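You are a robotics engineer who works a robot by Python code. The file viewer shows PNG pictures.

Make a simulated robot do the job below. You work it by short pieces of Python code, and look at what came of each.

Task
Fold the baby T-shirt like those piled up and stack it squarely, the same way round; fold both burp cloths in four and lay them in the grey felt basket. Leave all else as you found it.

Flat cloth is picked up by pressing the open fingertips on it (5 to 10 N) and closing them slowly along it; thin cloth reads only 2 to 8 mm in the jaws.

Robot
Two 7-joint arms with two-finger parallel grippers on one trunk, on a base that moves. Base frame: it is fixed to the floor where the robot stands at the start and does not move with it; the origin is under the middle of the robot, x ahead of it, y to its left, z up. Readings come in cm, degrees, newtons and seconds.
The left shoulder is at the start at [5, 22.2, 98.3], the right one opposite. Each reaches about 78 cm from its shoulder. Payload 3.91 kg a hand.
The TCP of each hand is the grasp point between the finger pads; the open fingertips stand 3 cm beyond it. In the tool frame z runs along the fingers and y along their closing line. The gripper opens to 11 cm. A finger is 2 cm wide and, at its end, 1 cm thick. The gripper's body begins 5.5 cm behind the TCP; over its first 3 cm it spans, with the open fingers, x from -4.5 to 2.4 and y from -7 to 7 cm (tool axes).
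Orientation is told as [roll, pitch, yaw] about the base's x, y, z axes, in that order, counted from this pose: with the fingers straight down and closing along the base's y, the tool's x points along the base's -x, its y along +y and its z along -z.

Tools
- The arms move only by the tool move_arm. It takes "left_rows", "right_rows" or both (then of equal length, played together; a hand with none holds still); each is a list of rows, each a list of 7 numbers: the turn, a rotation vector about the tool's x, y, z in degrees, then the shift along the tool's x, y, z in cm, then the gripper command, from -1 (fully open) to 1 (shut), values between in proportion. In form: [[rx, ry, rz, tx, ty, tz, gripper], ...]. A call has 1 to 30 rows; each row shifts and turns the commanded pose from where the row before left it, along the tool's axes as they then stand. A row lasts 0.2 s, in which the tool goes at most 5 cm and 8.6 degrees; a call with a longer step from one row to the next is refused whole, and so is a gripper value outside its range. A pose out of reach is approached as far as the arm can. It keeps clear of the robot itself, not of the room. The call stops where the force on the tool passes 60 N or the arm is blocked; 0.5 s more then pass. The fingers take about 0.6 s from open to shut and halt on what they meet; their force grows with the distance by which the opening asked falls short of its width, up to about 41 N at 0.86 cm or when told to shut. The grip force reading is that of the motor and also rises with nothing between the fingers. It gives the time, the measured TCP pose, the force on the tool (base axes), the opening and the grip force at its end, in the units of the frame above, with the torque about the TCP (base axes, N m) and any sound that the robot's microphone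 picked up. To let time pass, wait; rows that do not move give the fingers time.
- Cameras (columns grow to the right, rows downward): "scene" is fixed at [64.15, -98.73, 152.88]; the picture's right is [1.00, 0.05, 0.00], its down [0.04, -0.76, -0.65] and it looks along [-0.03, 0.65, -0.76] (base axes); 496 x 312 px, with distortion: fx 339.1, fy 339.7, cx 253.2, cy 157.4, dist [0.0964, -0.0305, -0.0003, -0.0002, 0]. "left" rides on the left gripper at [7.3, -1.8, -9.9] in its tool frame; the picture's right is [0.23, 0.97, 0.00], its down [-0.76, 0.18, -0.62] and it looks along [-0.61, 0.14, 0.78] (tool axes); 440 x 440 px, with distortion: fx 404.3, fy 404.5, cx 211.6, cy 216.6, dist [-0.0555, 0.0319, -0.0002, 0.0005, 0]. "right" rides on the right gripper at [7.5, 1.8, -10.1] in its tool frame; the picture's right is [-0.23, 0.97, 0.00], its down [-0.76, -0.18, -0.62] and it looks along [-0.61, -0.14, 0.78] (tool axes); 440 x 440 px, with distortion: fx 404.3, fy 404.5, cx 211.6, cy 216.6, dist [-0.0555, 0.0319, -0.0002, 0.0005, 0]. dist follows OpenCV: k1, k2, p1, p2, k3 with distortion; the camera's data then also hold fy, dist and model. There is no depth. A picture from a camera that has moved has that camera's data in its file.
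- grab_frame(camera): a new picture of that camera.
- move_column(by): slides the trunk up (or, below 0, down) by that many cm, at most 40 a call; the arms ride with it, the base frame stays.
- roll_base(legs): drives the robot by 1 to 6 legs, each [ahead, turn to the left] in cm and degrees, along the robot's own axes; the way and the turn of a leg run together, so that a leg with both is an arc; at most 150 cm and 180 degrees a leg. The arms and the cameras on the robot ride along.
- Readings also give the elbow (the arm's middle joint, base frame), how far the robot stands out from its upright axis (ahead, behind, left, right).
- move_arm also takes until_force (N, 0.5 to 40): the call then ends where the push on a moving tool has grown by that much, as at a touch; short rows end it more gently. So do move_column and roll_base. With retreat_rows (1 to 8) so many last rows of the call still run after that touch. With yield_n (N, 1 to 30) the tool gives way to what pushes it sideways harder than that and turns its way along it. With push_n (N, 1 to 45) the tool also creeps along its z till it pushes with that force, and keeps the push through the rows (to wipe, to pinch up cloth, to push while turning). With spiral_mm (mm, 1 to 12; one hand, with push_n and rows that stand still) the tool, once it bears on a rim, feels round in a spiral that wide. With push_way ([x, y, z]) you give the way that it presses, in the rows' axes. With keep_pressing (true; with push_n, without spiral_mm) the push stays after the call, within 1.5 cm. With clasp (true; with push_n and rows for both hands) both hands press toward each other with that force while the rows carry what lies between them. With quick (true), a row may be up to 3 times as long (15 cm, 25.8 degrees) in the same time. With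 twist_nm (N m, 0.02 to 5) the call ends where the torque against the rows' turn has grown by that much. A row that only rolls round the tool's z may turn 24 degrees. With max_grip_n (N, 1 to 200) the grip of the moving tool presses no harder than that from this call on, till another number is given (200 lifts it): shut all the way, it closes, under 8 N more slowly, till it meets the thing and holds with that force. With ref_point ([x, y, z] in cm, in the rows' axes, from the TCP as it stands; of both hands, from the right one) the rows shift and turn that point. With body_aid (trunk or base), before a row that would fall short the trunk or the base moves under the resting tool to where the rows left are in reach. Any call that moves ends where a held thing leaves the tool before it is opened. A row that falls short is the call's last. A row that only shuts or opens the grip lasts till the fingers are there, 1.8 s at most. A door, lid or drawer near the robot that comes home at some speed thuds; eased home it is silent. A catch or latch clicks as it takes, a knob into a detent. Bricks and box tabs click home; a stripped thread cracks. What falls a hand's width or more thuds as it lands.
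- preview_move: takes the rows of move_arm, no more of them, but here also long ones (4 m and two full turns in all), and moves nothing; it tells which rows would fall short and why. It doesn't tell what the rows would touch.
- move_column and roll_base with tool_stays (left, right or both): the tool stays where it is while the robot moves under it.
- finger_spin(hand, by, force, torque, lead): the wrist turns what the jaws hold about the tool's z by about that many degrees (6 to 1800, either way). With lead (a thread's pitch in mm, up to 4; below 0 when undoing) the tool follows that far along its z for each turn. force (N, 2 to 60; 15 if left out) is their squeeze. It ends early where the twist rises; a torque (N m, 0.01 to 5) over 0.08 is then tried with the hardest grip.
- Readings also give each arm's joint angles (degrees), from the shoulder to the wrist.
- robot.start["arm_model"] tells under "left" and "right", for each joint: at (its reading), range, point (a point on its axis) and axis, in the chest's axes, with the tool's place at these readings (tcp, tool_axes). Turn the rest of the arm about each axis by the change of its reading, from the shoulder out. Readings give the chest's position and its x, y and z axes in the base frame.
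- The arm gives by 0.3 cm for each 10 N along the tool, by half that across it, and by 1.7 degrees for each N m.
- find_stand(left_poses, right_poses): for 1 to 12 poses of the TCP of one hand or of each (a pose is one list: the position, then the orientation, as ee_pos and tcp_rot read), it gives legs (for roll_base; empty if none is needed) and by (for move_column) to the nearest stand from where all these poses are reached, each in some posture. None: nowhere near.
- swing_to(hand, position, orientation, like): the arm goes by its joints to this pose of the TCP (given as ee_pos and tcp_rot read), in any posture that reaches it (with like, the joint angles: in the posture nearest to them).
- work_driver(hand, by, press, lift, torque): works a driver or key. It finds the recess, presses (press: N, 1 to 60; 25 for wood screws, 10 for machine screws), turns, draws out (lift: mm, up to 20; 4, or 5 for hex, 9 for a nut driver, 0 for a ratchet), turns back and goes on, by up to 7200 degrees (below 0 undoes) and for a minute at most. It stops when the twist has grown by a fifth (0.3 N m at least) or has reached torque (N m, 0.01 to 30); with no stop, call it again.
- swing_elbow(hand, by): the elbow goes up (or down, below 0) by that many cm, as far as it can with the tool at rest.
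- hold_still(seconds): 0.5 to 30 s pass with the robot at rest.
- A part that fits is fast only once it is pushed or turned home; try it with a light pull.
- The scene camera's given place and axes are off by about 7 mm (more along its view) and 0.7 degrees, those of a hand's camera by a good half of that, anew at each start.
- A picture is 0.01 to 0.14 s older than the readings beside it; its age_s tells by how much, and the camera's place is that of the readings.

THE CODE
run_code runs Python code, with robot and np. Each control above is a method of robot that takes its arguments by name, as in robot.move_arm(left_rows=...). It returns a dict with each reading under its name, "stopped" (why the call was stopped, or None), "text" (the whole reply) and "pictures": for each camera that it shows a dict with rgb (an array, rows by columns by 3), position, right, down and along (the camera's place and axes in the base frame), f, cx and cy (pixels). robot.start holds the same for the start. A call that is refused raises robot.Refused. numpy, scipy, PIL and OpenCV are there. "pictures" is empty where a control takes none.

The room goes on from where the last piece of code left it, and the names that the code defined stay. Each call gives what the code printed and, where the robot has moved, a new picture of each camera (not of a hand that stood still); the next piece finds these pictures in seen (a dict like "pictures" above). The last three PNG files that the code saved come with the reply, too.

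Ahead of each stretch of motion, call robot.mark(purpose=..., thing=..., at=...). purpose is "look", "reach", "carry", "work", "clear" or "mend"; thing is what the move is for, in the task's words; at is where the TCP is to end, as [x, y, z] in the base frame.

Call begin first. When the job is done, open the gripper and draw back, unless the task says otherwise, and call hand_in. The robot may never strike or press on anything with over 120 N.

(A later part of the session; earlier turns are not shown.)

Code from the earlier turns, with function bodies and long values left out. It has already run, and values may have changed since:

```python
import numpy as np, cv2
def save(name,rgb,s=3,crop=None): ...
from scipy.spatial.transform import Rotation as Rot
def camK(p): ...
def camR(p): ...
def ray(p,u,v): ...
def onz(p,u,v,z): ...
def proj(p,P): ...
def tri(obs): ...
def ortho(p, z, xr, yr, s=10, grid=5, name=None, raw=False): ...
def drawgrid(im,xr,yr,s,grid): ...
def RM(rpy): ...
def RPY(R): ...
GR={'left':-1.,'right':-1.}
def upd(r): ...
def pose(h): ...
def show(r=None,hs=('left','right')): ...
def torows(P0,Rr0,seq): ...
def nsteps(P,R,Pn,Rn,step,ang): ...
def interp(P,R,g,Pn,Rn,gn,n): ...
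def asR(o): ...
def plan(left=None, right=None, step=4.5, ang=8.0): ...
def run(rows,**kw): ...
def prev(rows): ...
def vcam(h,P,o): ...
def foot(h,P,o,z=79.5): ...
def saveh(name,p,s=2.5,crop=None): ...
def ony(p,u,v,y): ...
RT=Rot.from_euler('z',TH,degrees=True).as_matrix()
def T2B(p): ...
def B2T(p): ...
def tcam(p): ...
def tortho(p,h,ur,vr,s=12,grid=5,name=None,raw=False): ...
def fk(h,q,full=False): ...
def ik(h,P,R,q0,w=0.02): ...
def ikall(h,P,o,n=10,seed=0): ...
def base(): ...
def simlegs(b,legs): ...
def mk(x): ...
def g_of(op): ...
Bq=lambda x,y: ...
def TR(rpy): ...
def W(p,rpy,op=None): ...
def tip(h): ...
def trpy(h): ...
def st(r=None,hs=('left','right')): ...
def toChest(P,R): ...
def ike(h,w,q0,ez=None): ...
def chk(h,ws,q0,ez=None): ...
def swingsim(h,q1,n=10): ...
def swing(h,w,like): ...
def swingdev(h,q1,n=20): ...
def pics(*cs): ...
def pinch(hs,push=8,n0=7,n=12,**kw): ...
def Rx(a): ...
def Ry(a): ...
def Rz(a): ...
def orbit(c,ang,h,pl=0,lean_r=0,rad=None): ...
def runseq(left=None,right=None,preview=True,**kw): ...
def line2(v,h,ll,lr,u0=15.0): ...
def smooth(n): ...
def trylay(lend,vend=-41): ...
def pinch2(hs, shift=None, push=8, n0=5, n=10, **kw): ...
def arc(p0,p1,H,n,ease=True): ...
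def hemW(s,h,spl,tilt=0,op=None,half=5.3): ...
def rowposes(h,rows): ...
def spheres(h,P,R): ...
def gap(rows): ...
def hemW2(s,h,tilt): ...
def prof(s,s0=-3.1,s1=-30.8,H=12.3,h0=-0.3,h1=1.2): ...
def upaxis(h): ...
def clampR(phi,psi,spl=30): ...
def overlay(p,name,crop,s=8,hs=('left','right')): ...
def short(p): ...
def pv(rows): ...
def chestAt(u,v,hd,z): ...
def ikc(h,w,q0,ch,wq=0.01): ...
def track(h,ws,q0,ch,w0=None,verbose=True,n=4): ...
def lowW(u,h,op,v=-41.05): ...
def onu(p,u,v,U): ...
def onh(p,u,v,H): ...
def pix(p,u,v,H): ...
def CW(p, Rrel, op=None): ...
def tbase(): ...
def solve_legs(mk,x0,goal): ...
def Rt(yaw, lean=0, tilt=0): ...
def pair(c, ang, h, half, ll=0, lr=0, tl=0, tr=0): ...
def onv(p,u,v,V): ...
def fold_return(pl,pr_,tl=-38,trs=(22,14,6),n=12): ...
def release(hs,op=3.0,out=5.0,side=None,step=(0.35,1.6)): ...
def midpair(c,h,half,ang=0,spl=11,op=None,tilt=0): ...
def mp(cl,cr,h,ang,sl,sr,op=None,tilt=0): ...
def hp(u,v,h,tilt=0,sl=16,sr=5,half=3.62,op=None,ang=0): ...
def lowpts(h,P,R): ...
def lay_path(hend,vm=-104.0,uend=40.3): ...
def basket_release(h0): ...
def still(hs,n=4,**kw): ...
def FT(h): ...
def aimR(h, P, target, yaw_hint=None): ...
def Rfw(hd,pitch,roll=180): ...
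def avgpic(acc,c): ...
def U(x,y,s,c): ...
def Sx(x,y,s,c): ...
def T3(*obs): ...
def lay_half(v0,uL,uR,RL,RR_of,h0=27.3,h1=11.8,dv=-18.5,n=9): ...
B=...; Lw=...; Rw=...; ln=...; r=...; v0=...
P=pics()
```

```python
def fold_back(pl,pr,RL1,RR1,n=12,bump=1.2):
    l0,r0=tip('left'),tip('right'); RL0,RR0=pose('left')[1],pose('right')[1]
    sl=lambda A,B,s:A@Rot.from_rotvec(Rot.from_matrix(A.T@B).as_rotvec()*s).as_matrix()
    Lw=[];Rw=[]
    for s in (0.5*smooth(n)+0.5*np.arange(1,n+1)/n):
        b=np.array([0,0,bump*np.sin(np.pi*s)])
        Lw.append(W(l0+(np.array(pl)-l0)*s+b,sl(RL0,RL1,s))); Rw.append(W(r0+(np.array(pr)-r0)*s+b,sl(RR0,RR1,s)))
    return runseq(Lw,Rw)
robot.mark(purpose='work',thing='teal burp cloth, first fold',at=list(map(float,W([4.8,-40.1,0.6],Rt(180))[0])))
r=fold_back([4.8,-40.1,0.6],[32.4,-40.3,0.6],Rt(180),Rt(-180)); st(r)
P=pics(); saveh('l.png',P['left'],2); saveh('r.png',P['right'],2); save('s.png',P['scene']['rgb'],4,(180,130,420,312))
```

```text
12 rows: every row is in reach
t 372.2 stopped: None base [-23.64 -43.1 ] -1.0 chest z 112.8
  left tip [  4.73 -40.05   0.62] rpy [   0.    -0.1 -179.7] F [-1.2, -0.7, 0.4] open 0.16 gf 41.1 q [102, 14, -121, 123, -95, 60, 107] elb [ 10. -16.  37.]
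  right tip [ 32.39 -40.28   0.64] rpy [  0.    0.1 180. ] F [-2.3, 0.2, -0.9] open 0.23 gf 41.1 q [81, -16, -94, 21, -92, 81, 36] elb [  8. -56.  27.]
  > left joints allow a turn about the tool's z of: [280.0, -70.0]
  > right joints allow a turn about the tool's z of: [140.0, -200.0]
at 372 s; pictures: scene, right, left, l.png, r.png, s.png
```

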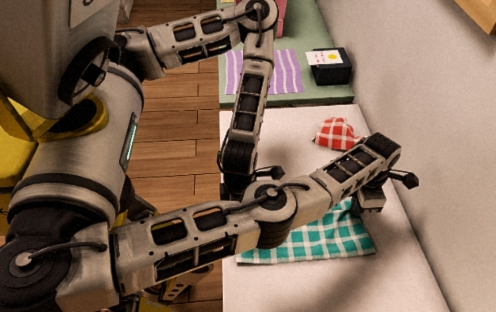

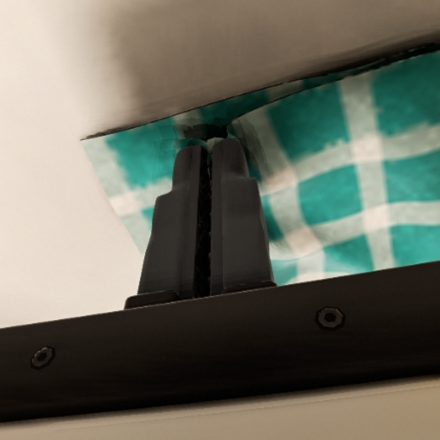

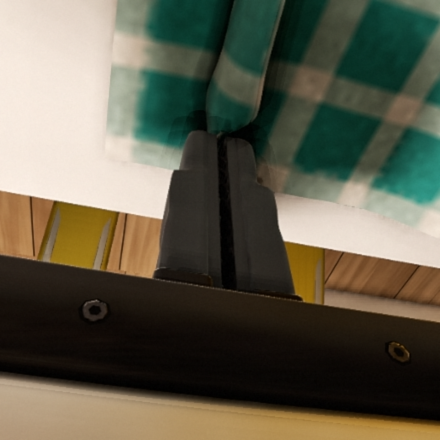

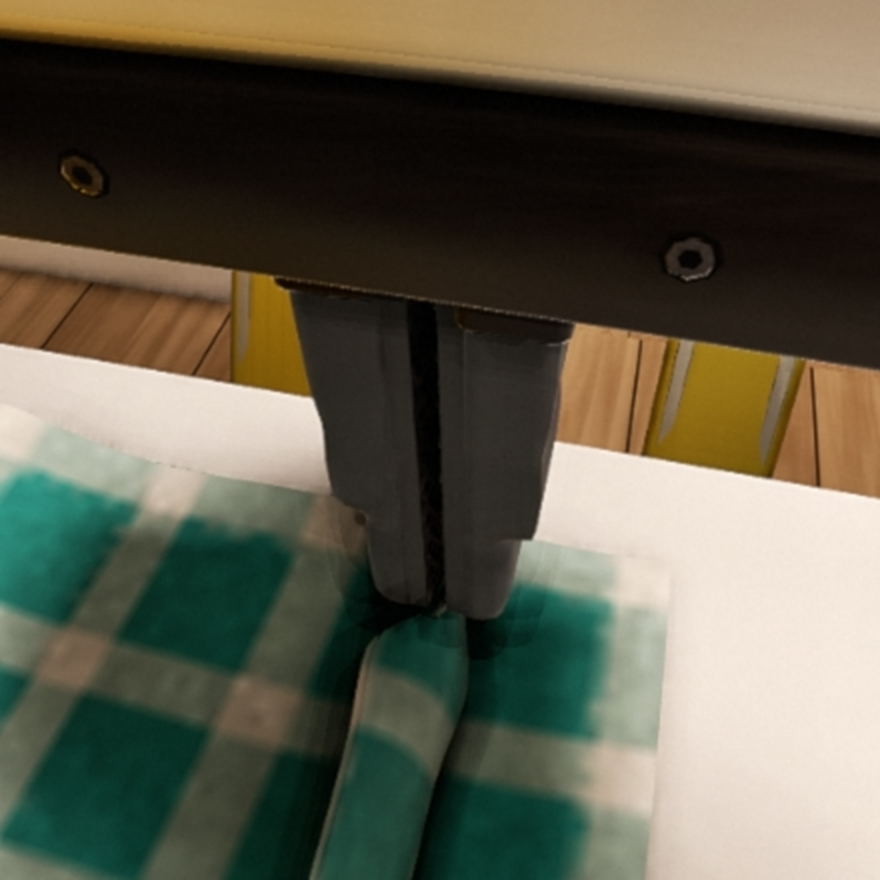

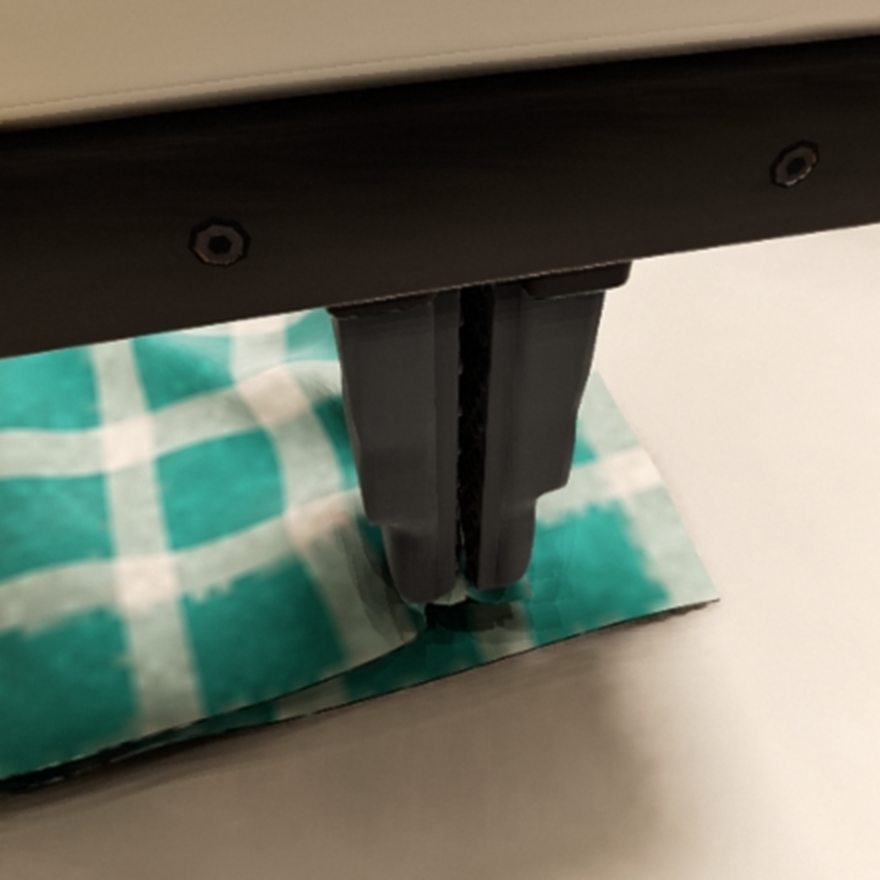

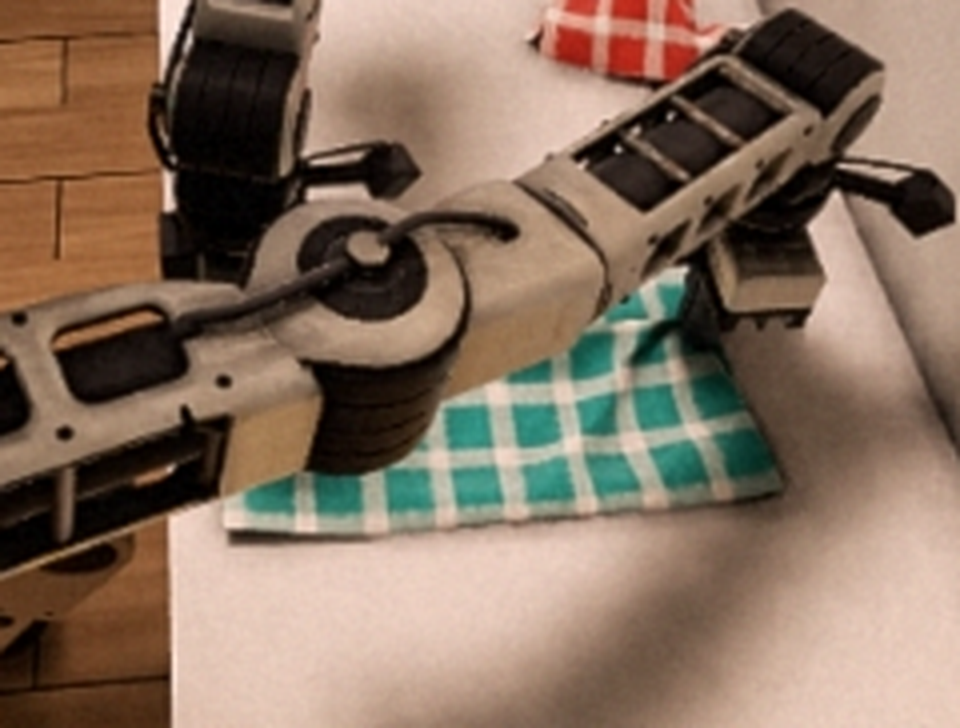

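```python
def spread(hs,op,dirv,hdown=-0.55,n=5):
    d={}
    for h in hs:
        t=tip(h); R=pose(h)[1]; t0=np.array([t[0],t[1],hdown])
        d[h]=[W(t0,R),W(t0+np.array(dirv,float)*op/2,R,op)]
    rows=plan(**d,step=[0.45,op/2/n+1e-3]); return run(rows)
robot.mark(purpose='clear',thing='teal burp cloth, let go of the first fold',at=list(map(float,W([4.8,-38.5,-0.55],Rt(180))[0])))
r=spread(['left','right'],3.2,[0,1,0],hdown=-0.65); st(r)
P=pics(); saveh('l.png',P['left'],2); saveh('r.png',P['right'],2)
```

```text
t 373.8 stopped: None base [-23.65 -43.1 ] -1.0 chest z 112.88
  left tip [  4.71 -39.46  -0.64] rpy [   0.    -0.2 -179.8] F [-1.3, -1.7, -0.5] open 1.25 gf 0.4 q [101, 15, -123, 122, -97, 59, 108] elb [ 10. -15.  36.]
  right tip [ 32.26 -40.09  -0.6 ] rpy [ -0.1  -0.2 179.9] F [-0.7, -1.1, 0.3] open 1.33 gf 0.1 q [80, -20, -98, 14, -88, 80, 34] elb [  8. -54.  27.]
  > right hand out of reach, approached as far as the arm can: row 5 (row 5: the arm is stretched; short by 0.5 cm and 0.0 degrees)
  > left joints allow a turn about the tool's z of: [280.0, -70.0]
  > right joints allow a turn about the tool's z of: [140.0, -200.0]
at 374 s; pictures: scene, right, left, l.png, r.png
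```

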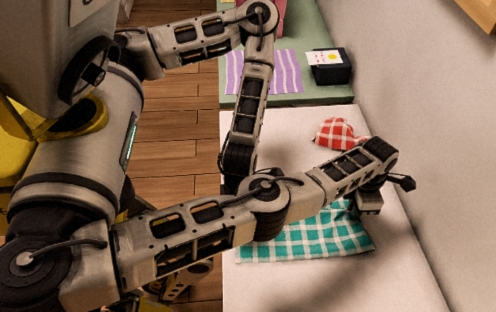

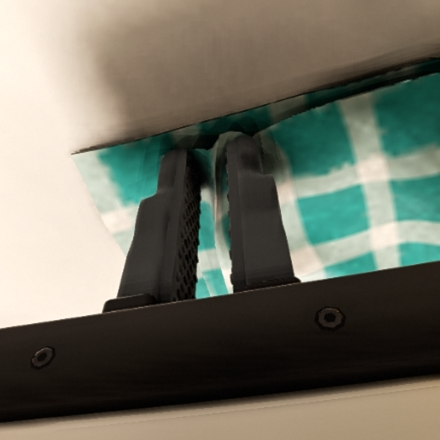

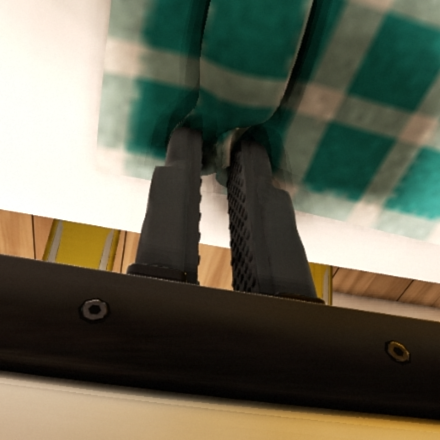

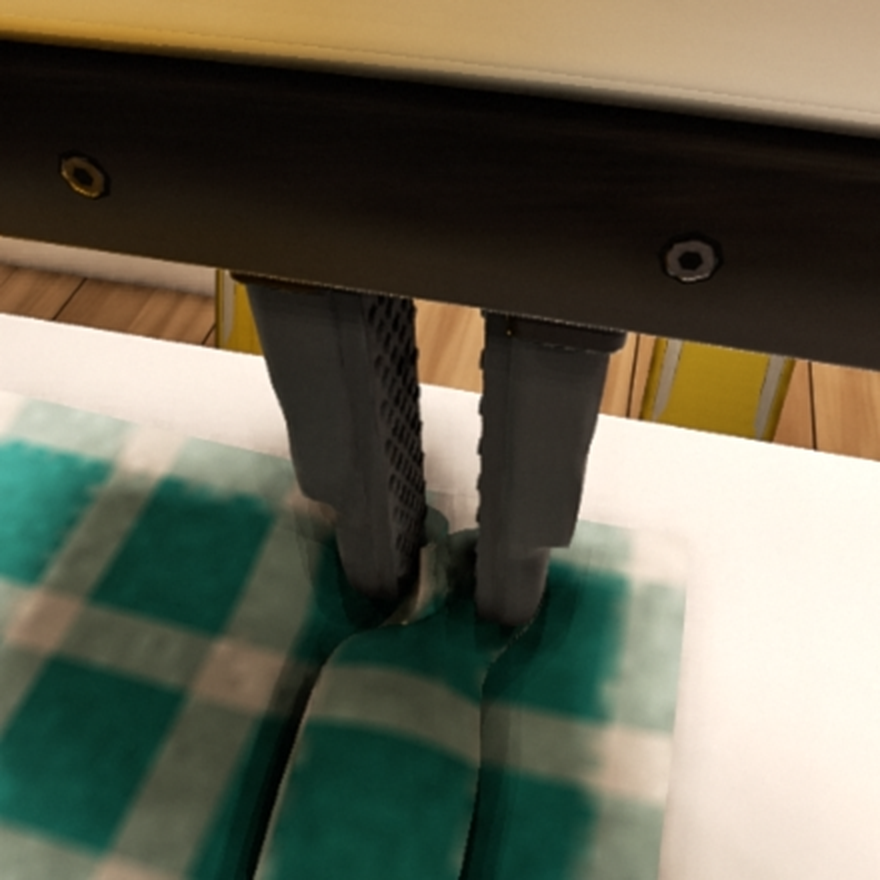

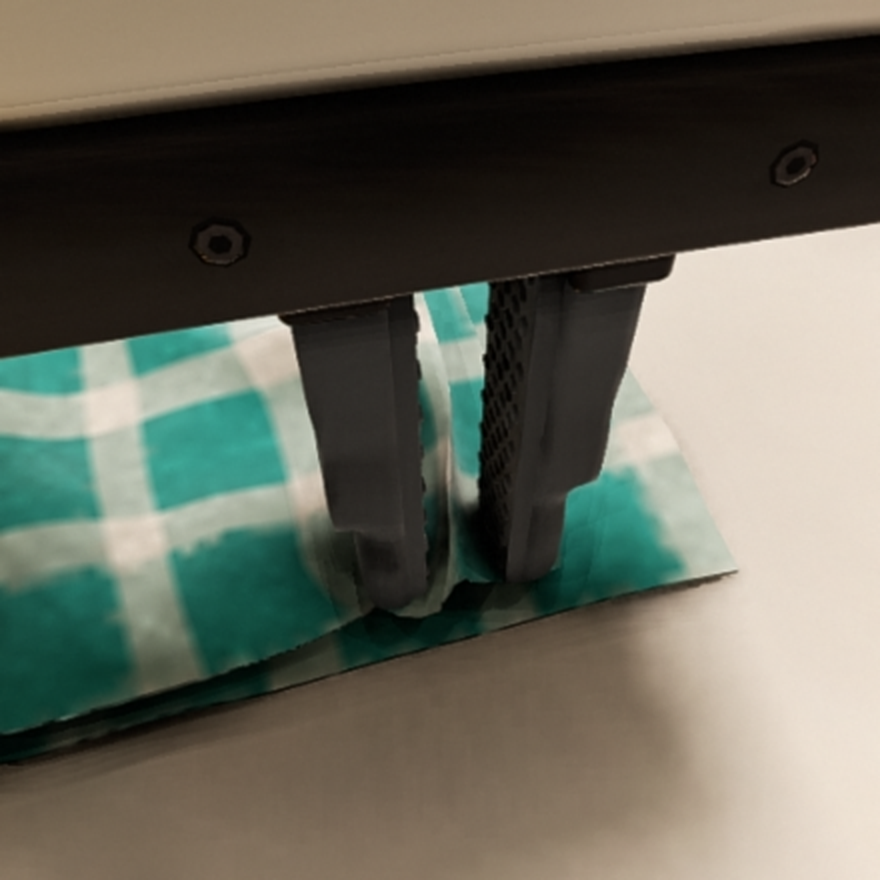

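```python
GR['left']=g_of(1.3); GR['right']=g_of(1.3)
rows=plan(left=[W([4.75,-38.1,-0.66],Rt(180),4.0)],right=[W([32.3,-38.7,-0.6],Rt(-180,5),4.0)],step=0.25)
s=short(pv(rows)); print(s)
if s=='OK':
    r=run(rows); st(r)
    P=pics(); saveh('l.png',P['left'],2); saveh('r.png',P['right'],2)
```

```text
OK
t 375.4 stopped: None base [-23.64 -43.1 ] -1.0 chest z 112.88
  left tip [  4.79 -38.04  -0.67] rpy [  0.1  -0.1 179.9] F [-0.9, 0.2, -0.4] open 3.98 gf 0.6 q [101, 18, -124, 124, -98, 59, 106] elb [ 10. -14.  36.]
  right tip [ 32.27 -38.7   -0.57] rpy [  0.3   5.  179.8] F [-1.5, -1.8, -1.2] open 4.02 gf 0.3 q [81, -14, -100, 30, -91, 75, 45] elb [  9. -57.  27.]
  > left joints allow a turn about the tool's z of: [280.0, -70.0]
  > right joints allow a turn about the tool's z of: [120.0, -210.0]
at 375 s; pictures: scene, right, left, l.png, r.png
```

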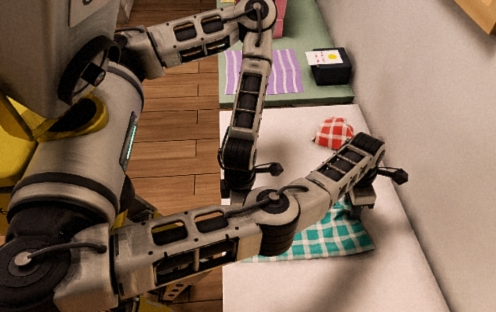

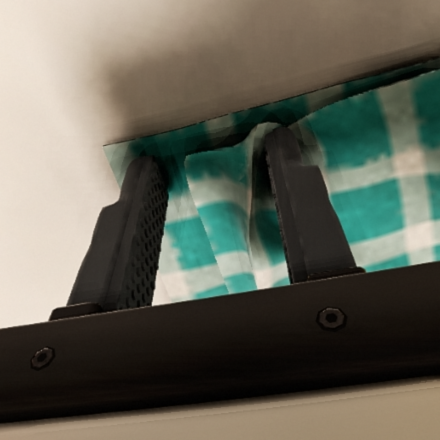

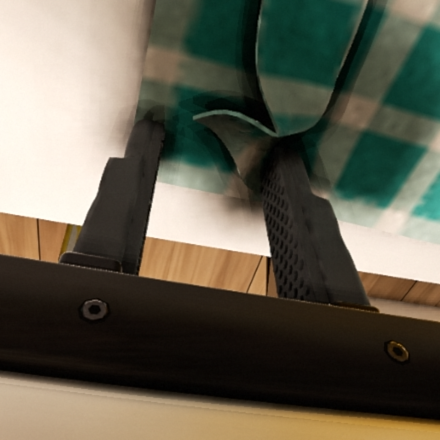

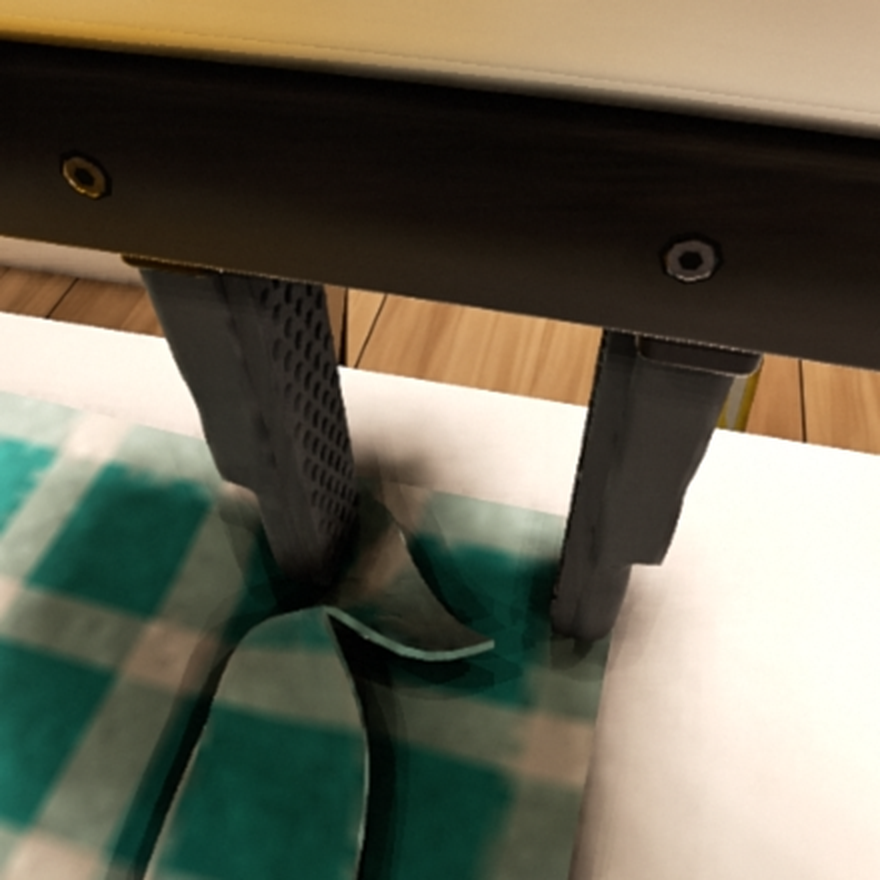

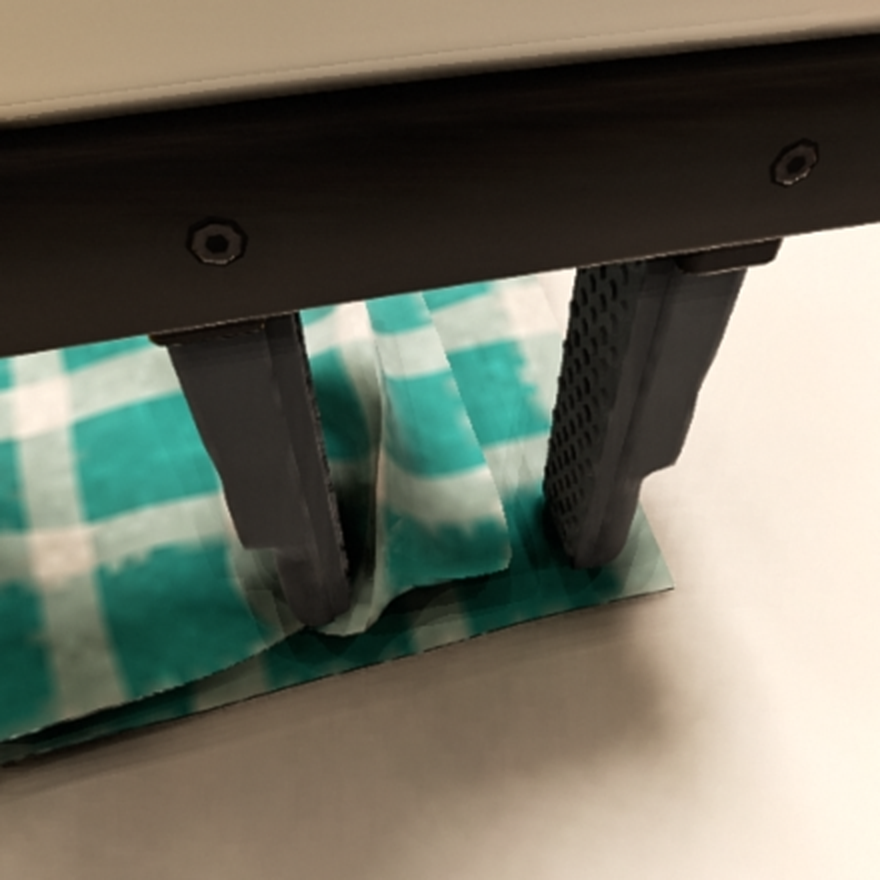

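```python
Lw=[W([4.8,-38.0,3.5],Rt(182),4),W([16,-35,12],Rt(255,0),3.2)]
Rw=[W([32.3,-38.9,3.5],Rt(-181,5),4),W([29.5,-54,11],Rt(-262,-3),3.2)]
rows=plan(left=Lw,right=Rw,step=[1.6,3.0]); s=short(pv(rows)); g,w=gap(rows); print(s)
if s=='OK' and g>1.2:
    robot.mark(purpose='reach',thing='teal burp cloth, far corners for the second fold',at=list(map(float,Rw[-1][0])))
    r=run(rows); st(r)
    P=pics(); saveh('l.png',P['left'],2); saveh('r.png',P['right'],2); save('s.png',P['scene']['rgb'],4,(180,130,420,312))
```

```text
hand gap 8.1 (row 11), wall 3.2
OK
t 378.8 stopped: None base [-23.64 -43.1 ] -1.0 chest z 113.01
  left tip [ 15.96 -35.04  12.  ] rpy [   0.1   -0.1 -105.1] F [-0.8, 0.9, -2.1] open 3.2 gf 0.1 q [116, 27, -117, 108, -72, 70, 149] elb [ 6. -9. 43.]
  right tip [ 29.57 -54.07  10.84] rpy [-0.1 -3.4 98.3] F [0.4, -0.8, -0.1] open 3.24 gf 0.0 q [91, 22, -90, 70, -86, 88, 129] elb [  9. -75.  33.]
  > left joints allow a turn about the tool's z of: [320.0, -40.0]
  > right joints allow a turn about the tool's z of: [40.0, -300.0]
at 379 s; pictures: scene, right, left, l.png, r.png, s.png
```

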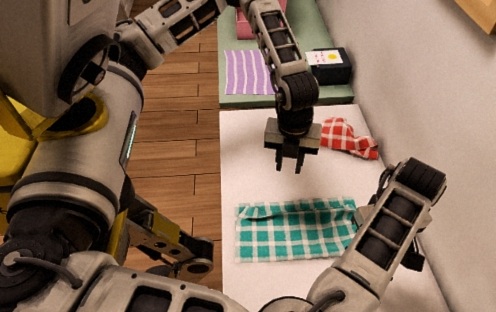

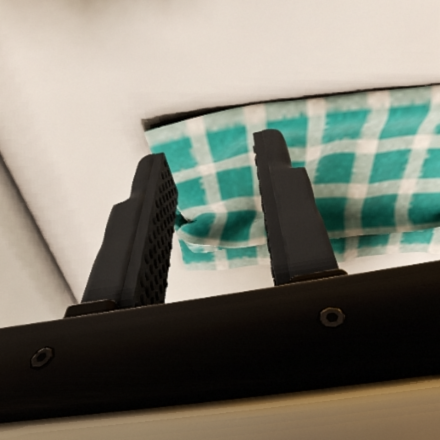

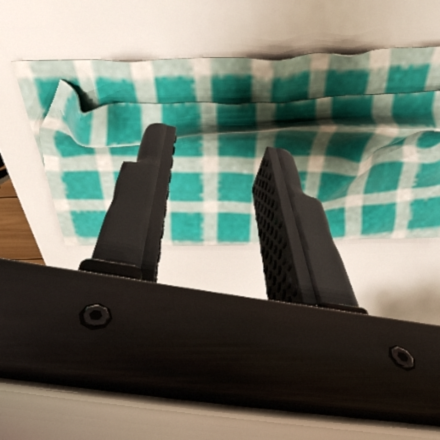

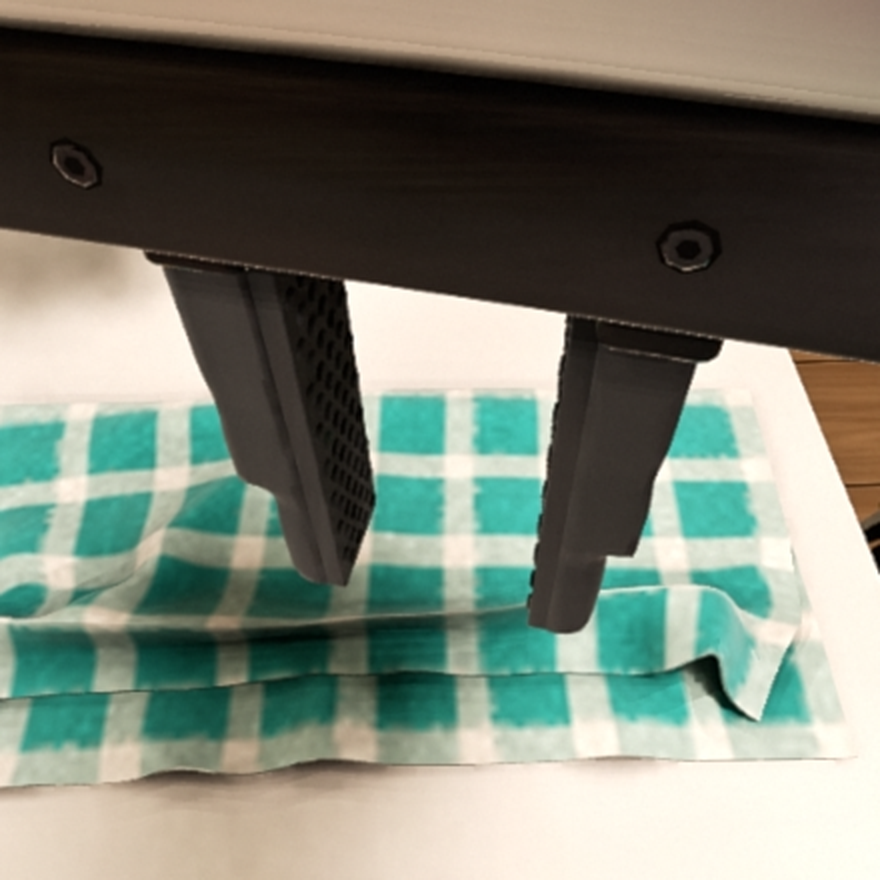

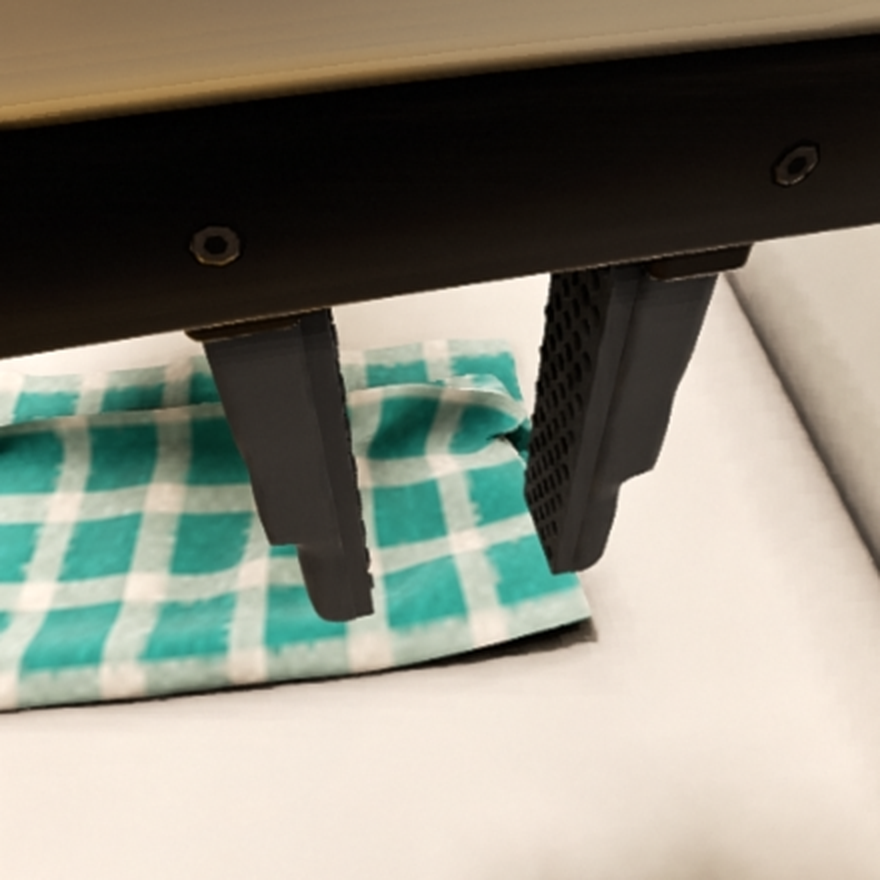

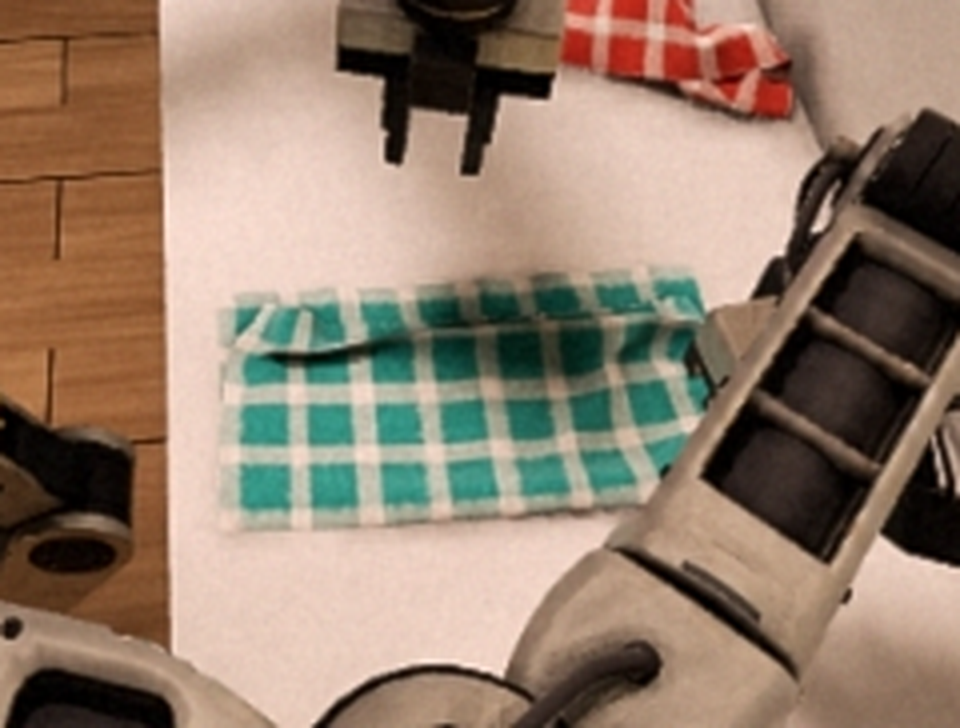

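```python
tortho(P['right'],-0.5,(14,38),(-56,-32),30,2,'o1.png'); tortho(P['scene'],-0.5,(0,38),(-56,-32),25,2,'o2.png'); tortho(P['left'],-0.6,(0,30),(-56,-32),25,2,'o3.png')
c=(0,0)
print('ridge',T3((P['left'],*U(675,588,2,c)),(P['scene'],*Sx(300,350,4,(180,130)))))
print('B',T3((P['left'],*U(760,720,2,c)),(P['scene'],*Sx(275,303,4,(180,130)))))
```

```text
ridge (array([  8.18, -40.26,   0.87]), [0.18, 0.18])
B (array([  6.57, -36.11,   0.03]), [0.24, 0.24])
at 379 s; pictures: o1.png, o2.png, o3.png
```

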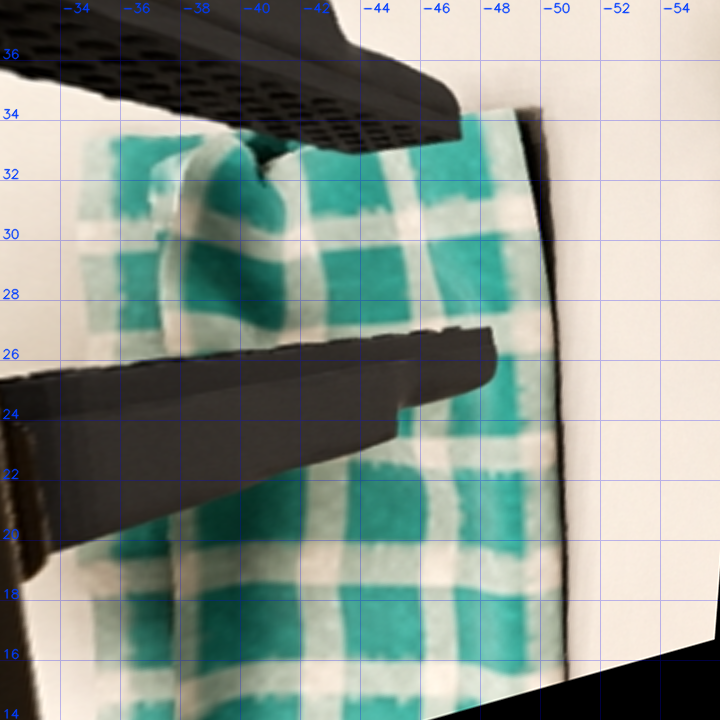

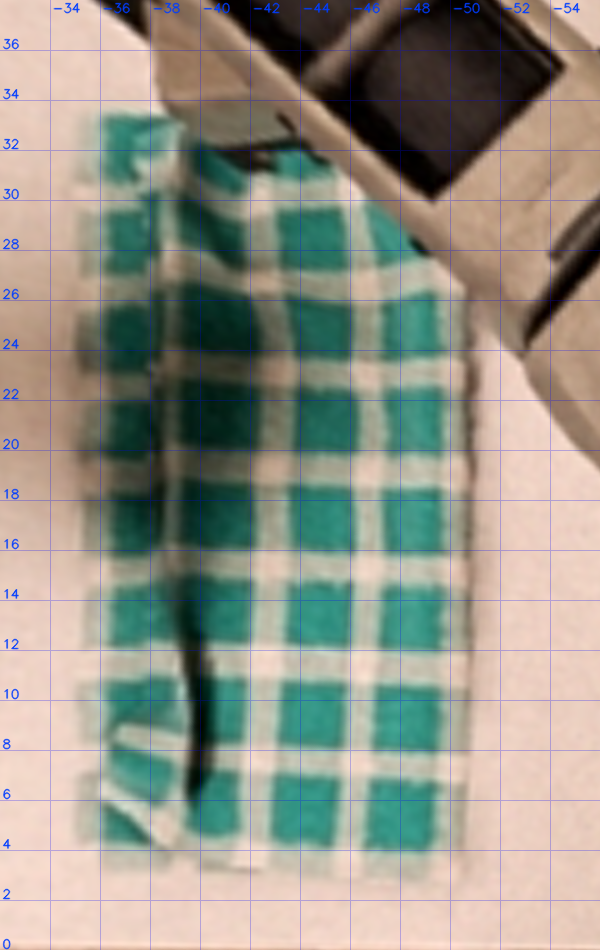

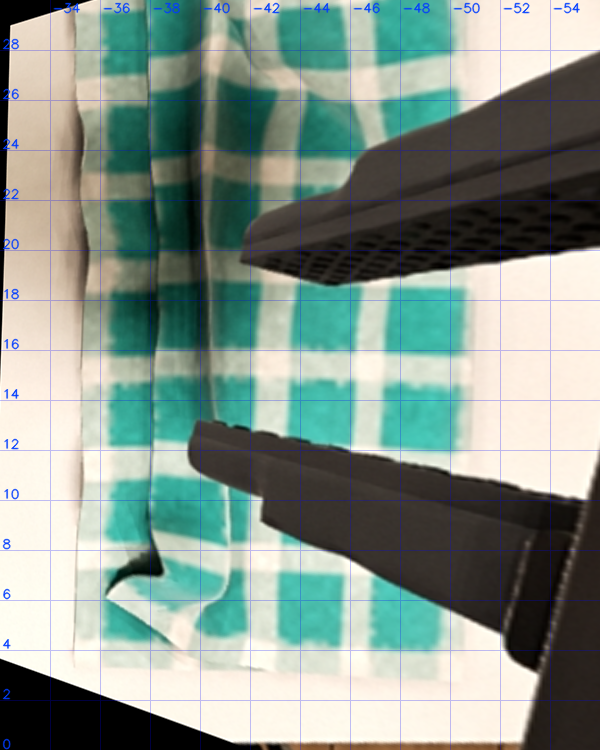

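```python
Lw=[W([15.8,-37.3,3.0],Rt(269,0),10.5),W([15.8,-38.05,0.0],Rt(270,0),10.5)]
Rw=[W([17,-49.0,4.5],Rt(-270,-7),10.5),W([15.8,-48.2,0.1],Rt(-270,-7),10.5)]
rows=plan(left=Lw,right=Rw,step=[2.8,1.3]); s=short(pv(rows)); g,w=gap(rows); print(s)
if s=='OK' and g>0.8:
    robot.mark(purpose='reach',thing='teal burp cloth, top edge to smooth',at=list(map(float,Lw[-1][0])))
    r=run(rows); st(r)
    P=pics(); saveh('l.png',P['left'],2); saveh('r.png',P['right'],2)
```

```text
hand gap 1.8 (row 10), wall 9.3
OK
t 381.2 stopped: None base [-23.64 -43.1 ] -1.0 chest z 112.94
  left tip [ 15.86 -38.04   0.  ] rpy [  0.    0.2 -90.2] F [-0.3, -0.2, -1.2] open 10.49 gf 0.1 q [103, 17, -125, 102, -83, 57, 170] elb [ 10. -15.  38.]
  right tip [ 15.73 -48.22   0.09] rpy [-0.1 -7.1 90. ] F [-0.2, 0.6, 0.4] open 10.53 gf 0.0 q [80, 28, -98, 104, -100, 73, 166] elb [  7. -78.  27.]
  > left joints allow a turn about the tool's z of: [340.0, 0.0]
  > right joints allow a turn about the tool's z of: [10.0, -330.0]
at 381 s; pictures: scene, right, left, l.png, r.png
```

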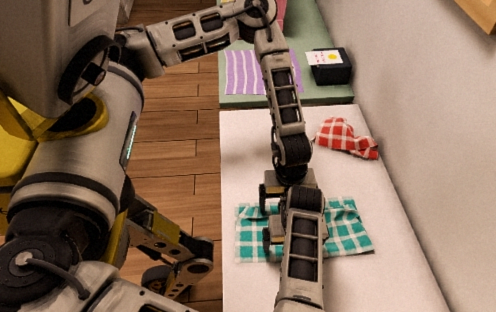

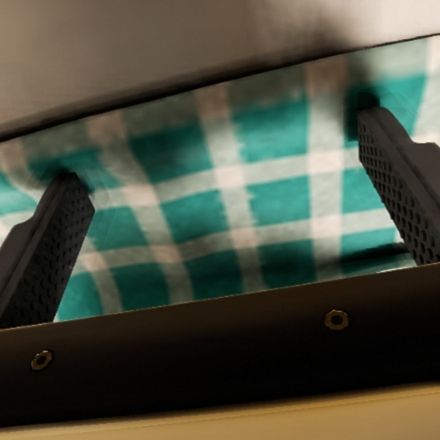

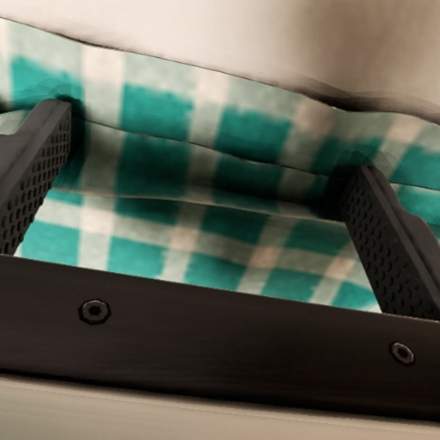

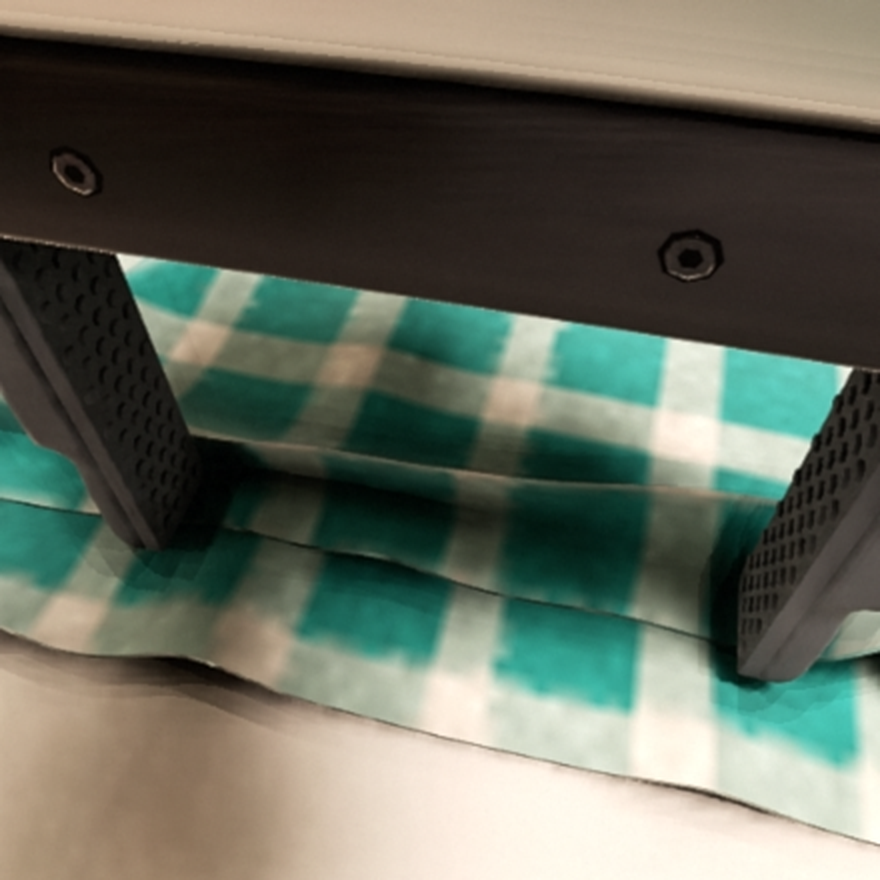

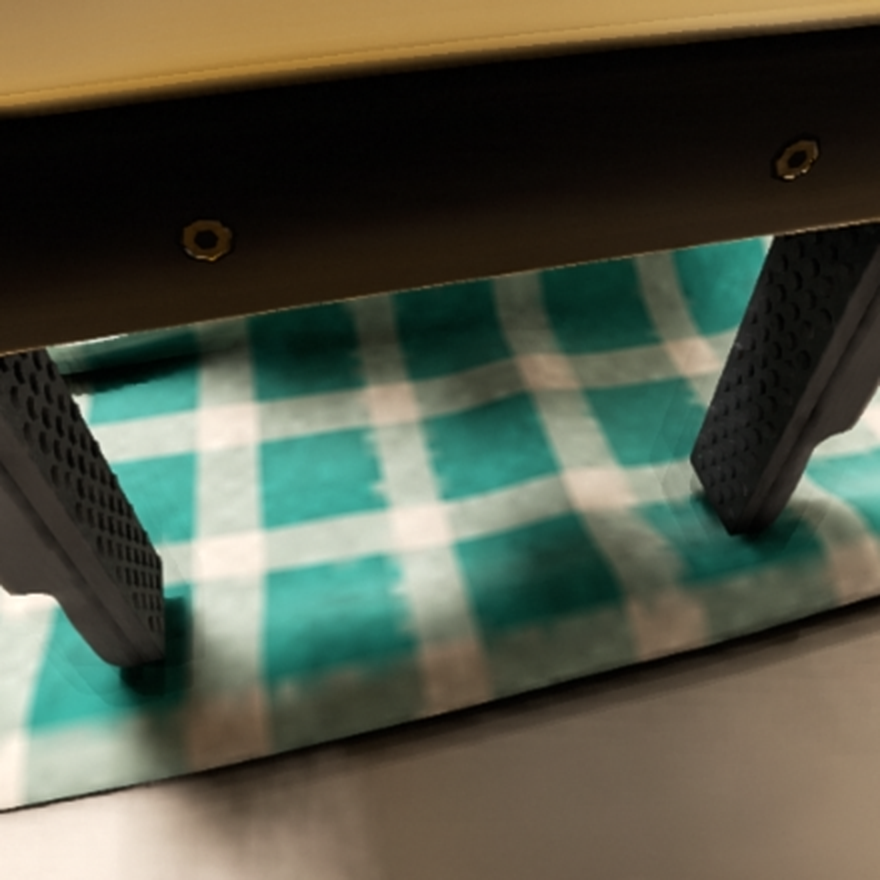

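```python
r=run(plan(left=[W([15.8,-38.35,-0.6],Rt(270,0))],right=[W([15.8,-48.2,-0.5],Rt(-270,-7))],step=0.4))
robot.mark(purpose='work',thing='teal burp cloth, smooth the top layer',at=list(map(float,W([15.8,-35.4,-0.7],Rt(270))[0])))
d=pose('left')[1].T@(RT@np.array([0,2.9,0]))/7
gl,gr=float(GR['left']),float(GR['right'])
rows={'left_rows':[[0,0,0,0,0,0,gl]]*3+[[0,0,0,*map(float,d),gl]]*7,'right_rows':[[0,0,0,0,0,0,gr]]*10}
r=run(rows,push_n=5); st(r)
P=pics(); saveh('l.png',P['left'],2); saveh('r.png',P['right'],2); save('s.png',P['scene']['rgb'],6,(220,170,400,290))
```

```text
t 384.4 stopped: None base [-23.64 -43.1 ] -1.0 chest z 112.95
  left tip [ 15.77 -35.71  -0.74] rpy [  0.1  -0.3 -89.6] F [0.0, -3.6, 4.5] open 10.49 gf 0.0 q [103, 21, -127, 104, -85, 56, 170] elb [  9. -12.  37.]
  right tip [ 15.85 -48.11  -0.69] rpy [-0.1 -6.9 90. ] F [-0.5, 0.7, 4.4] open 10.53 gf 0.0 q [80, 27, -98, 102, -100, 73, 166] elb [  7. -78.  27.]
  > left joints allow a turn about the tool's z of: [340.0, -10.0]
  > right joints allow a turn about the tool's z of: [10.0, -330.0]
at 384 s; pictures: scene, right, left, l.png, r.png, s.png
```

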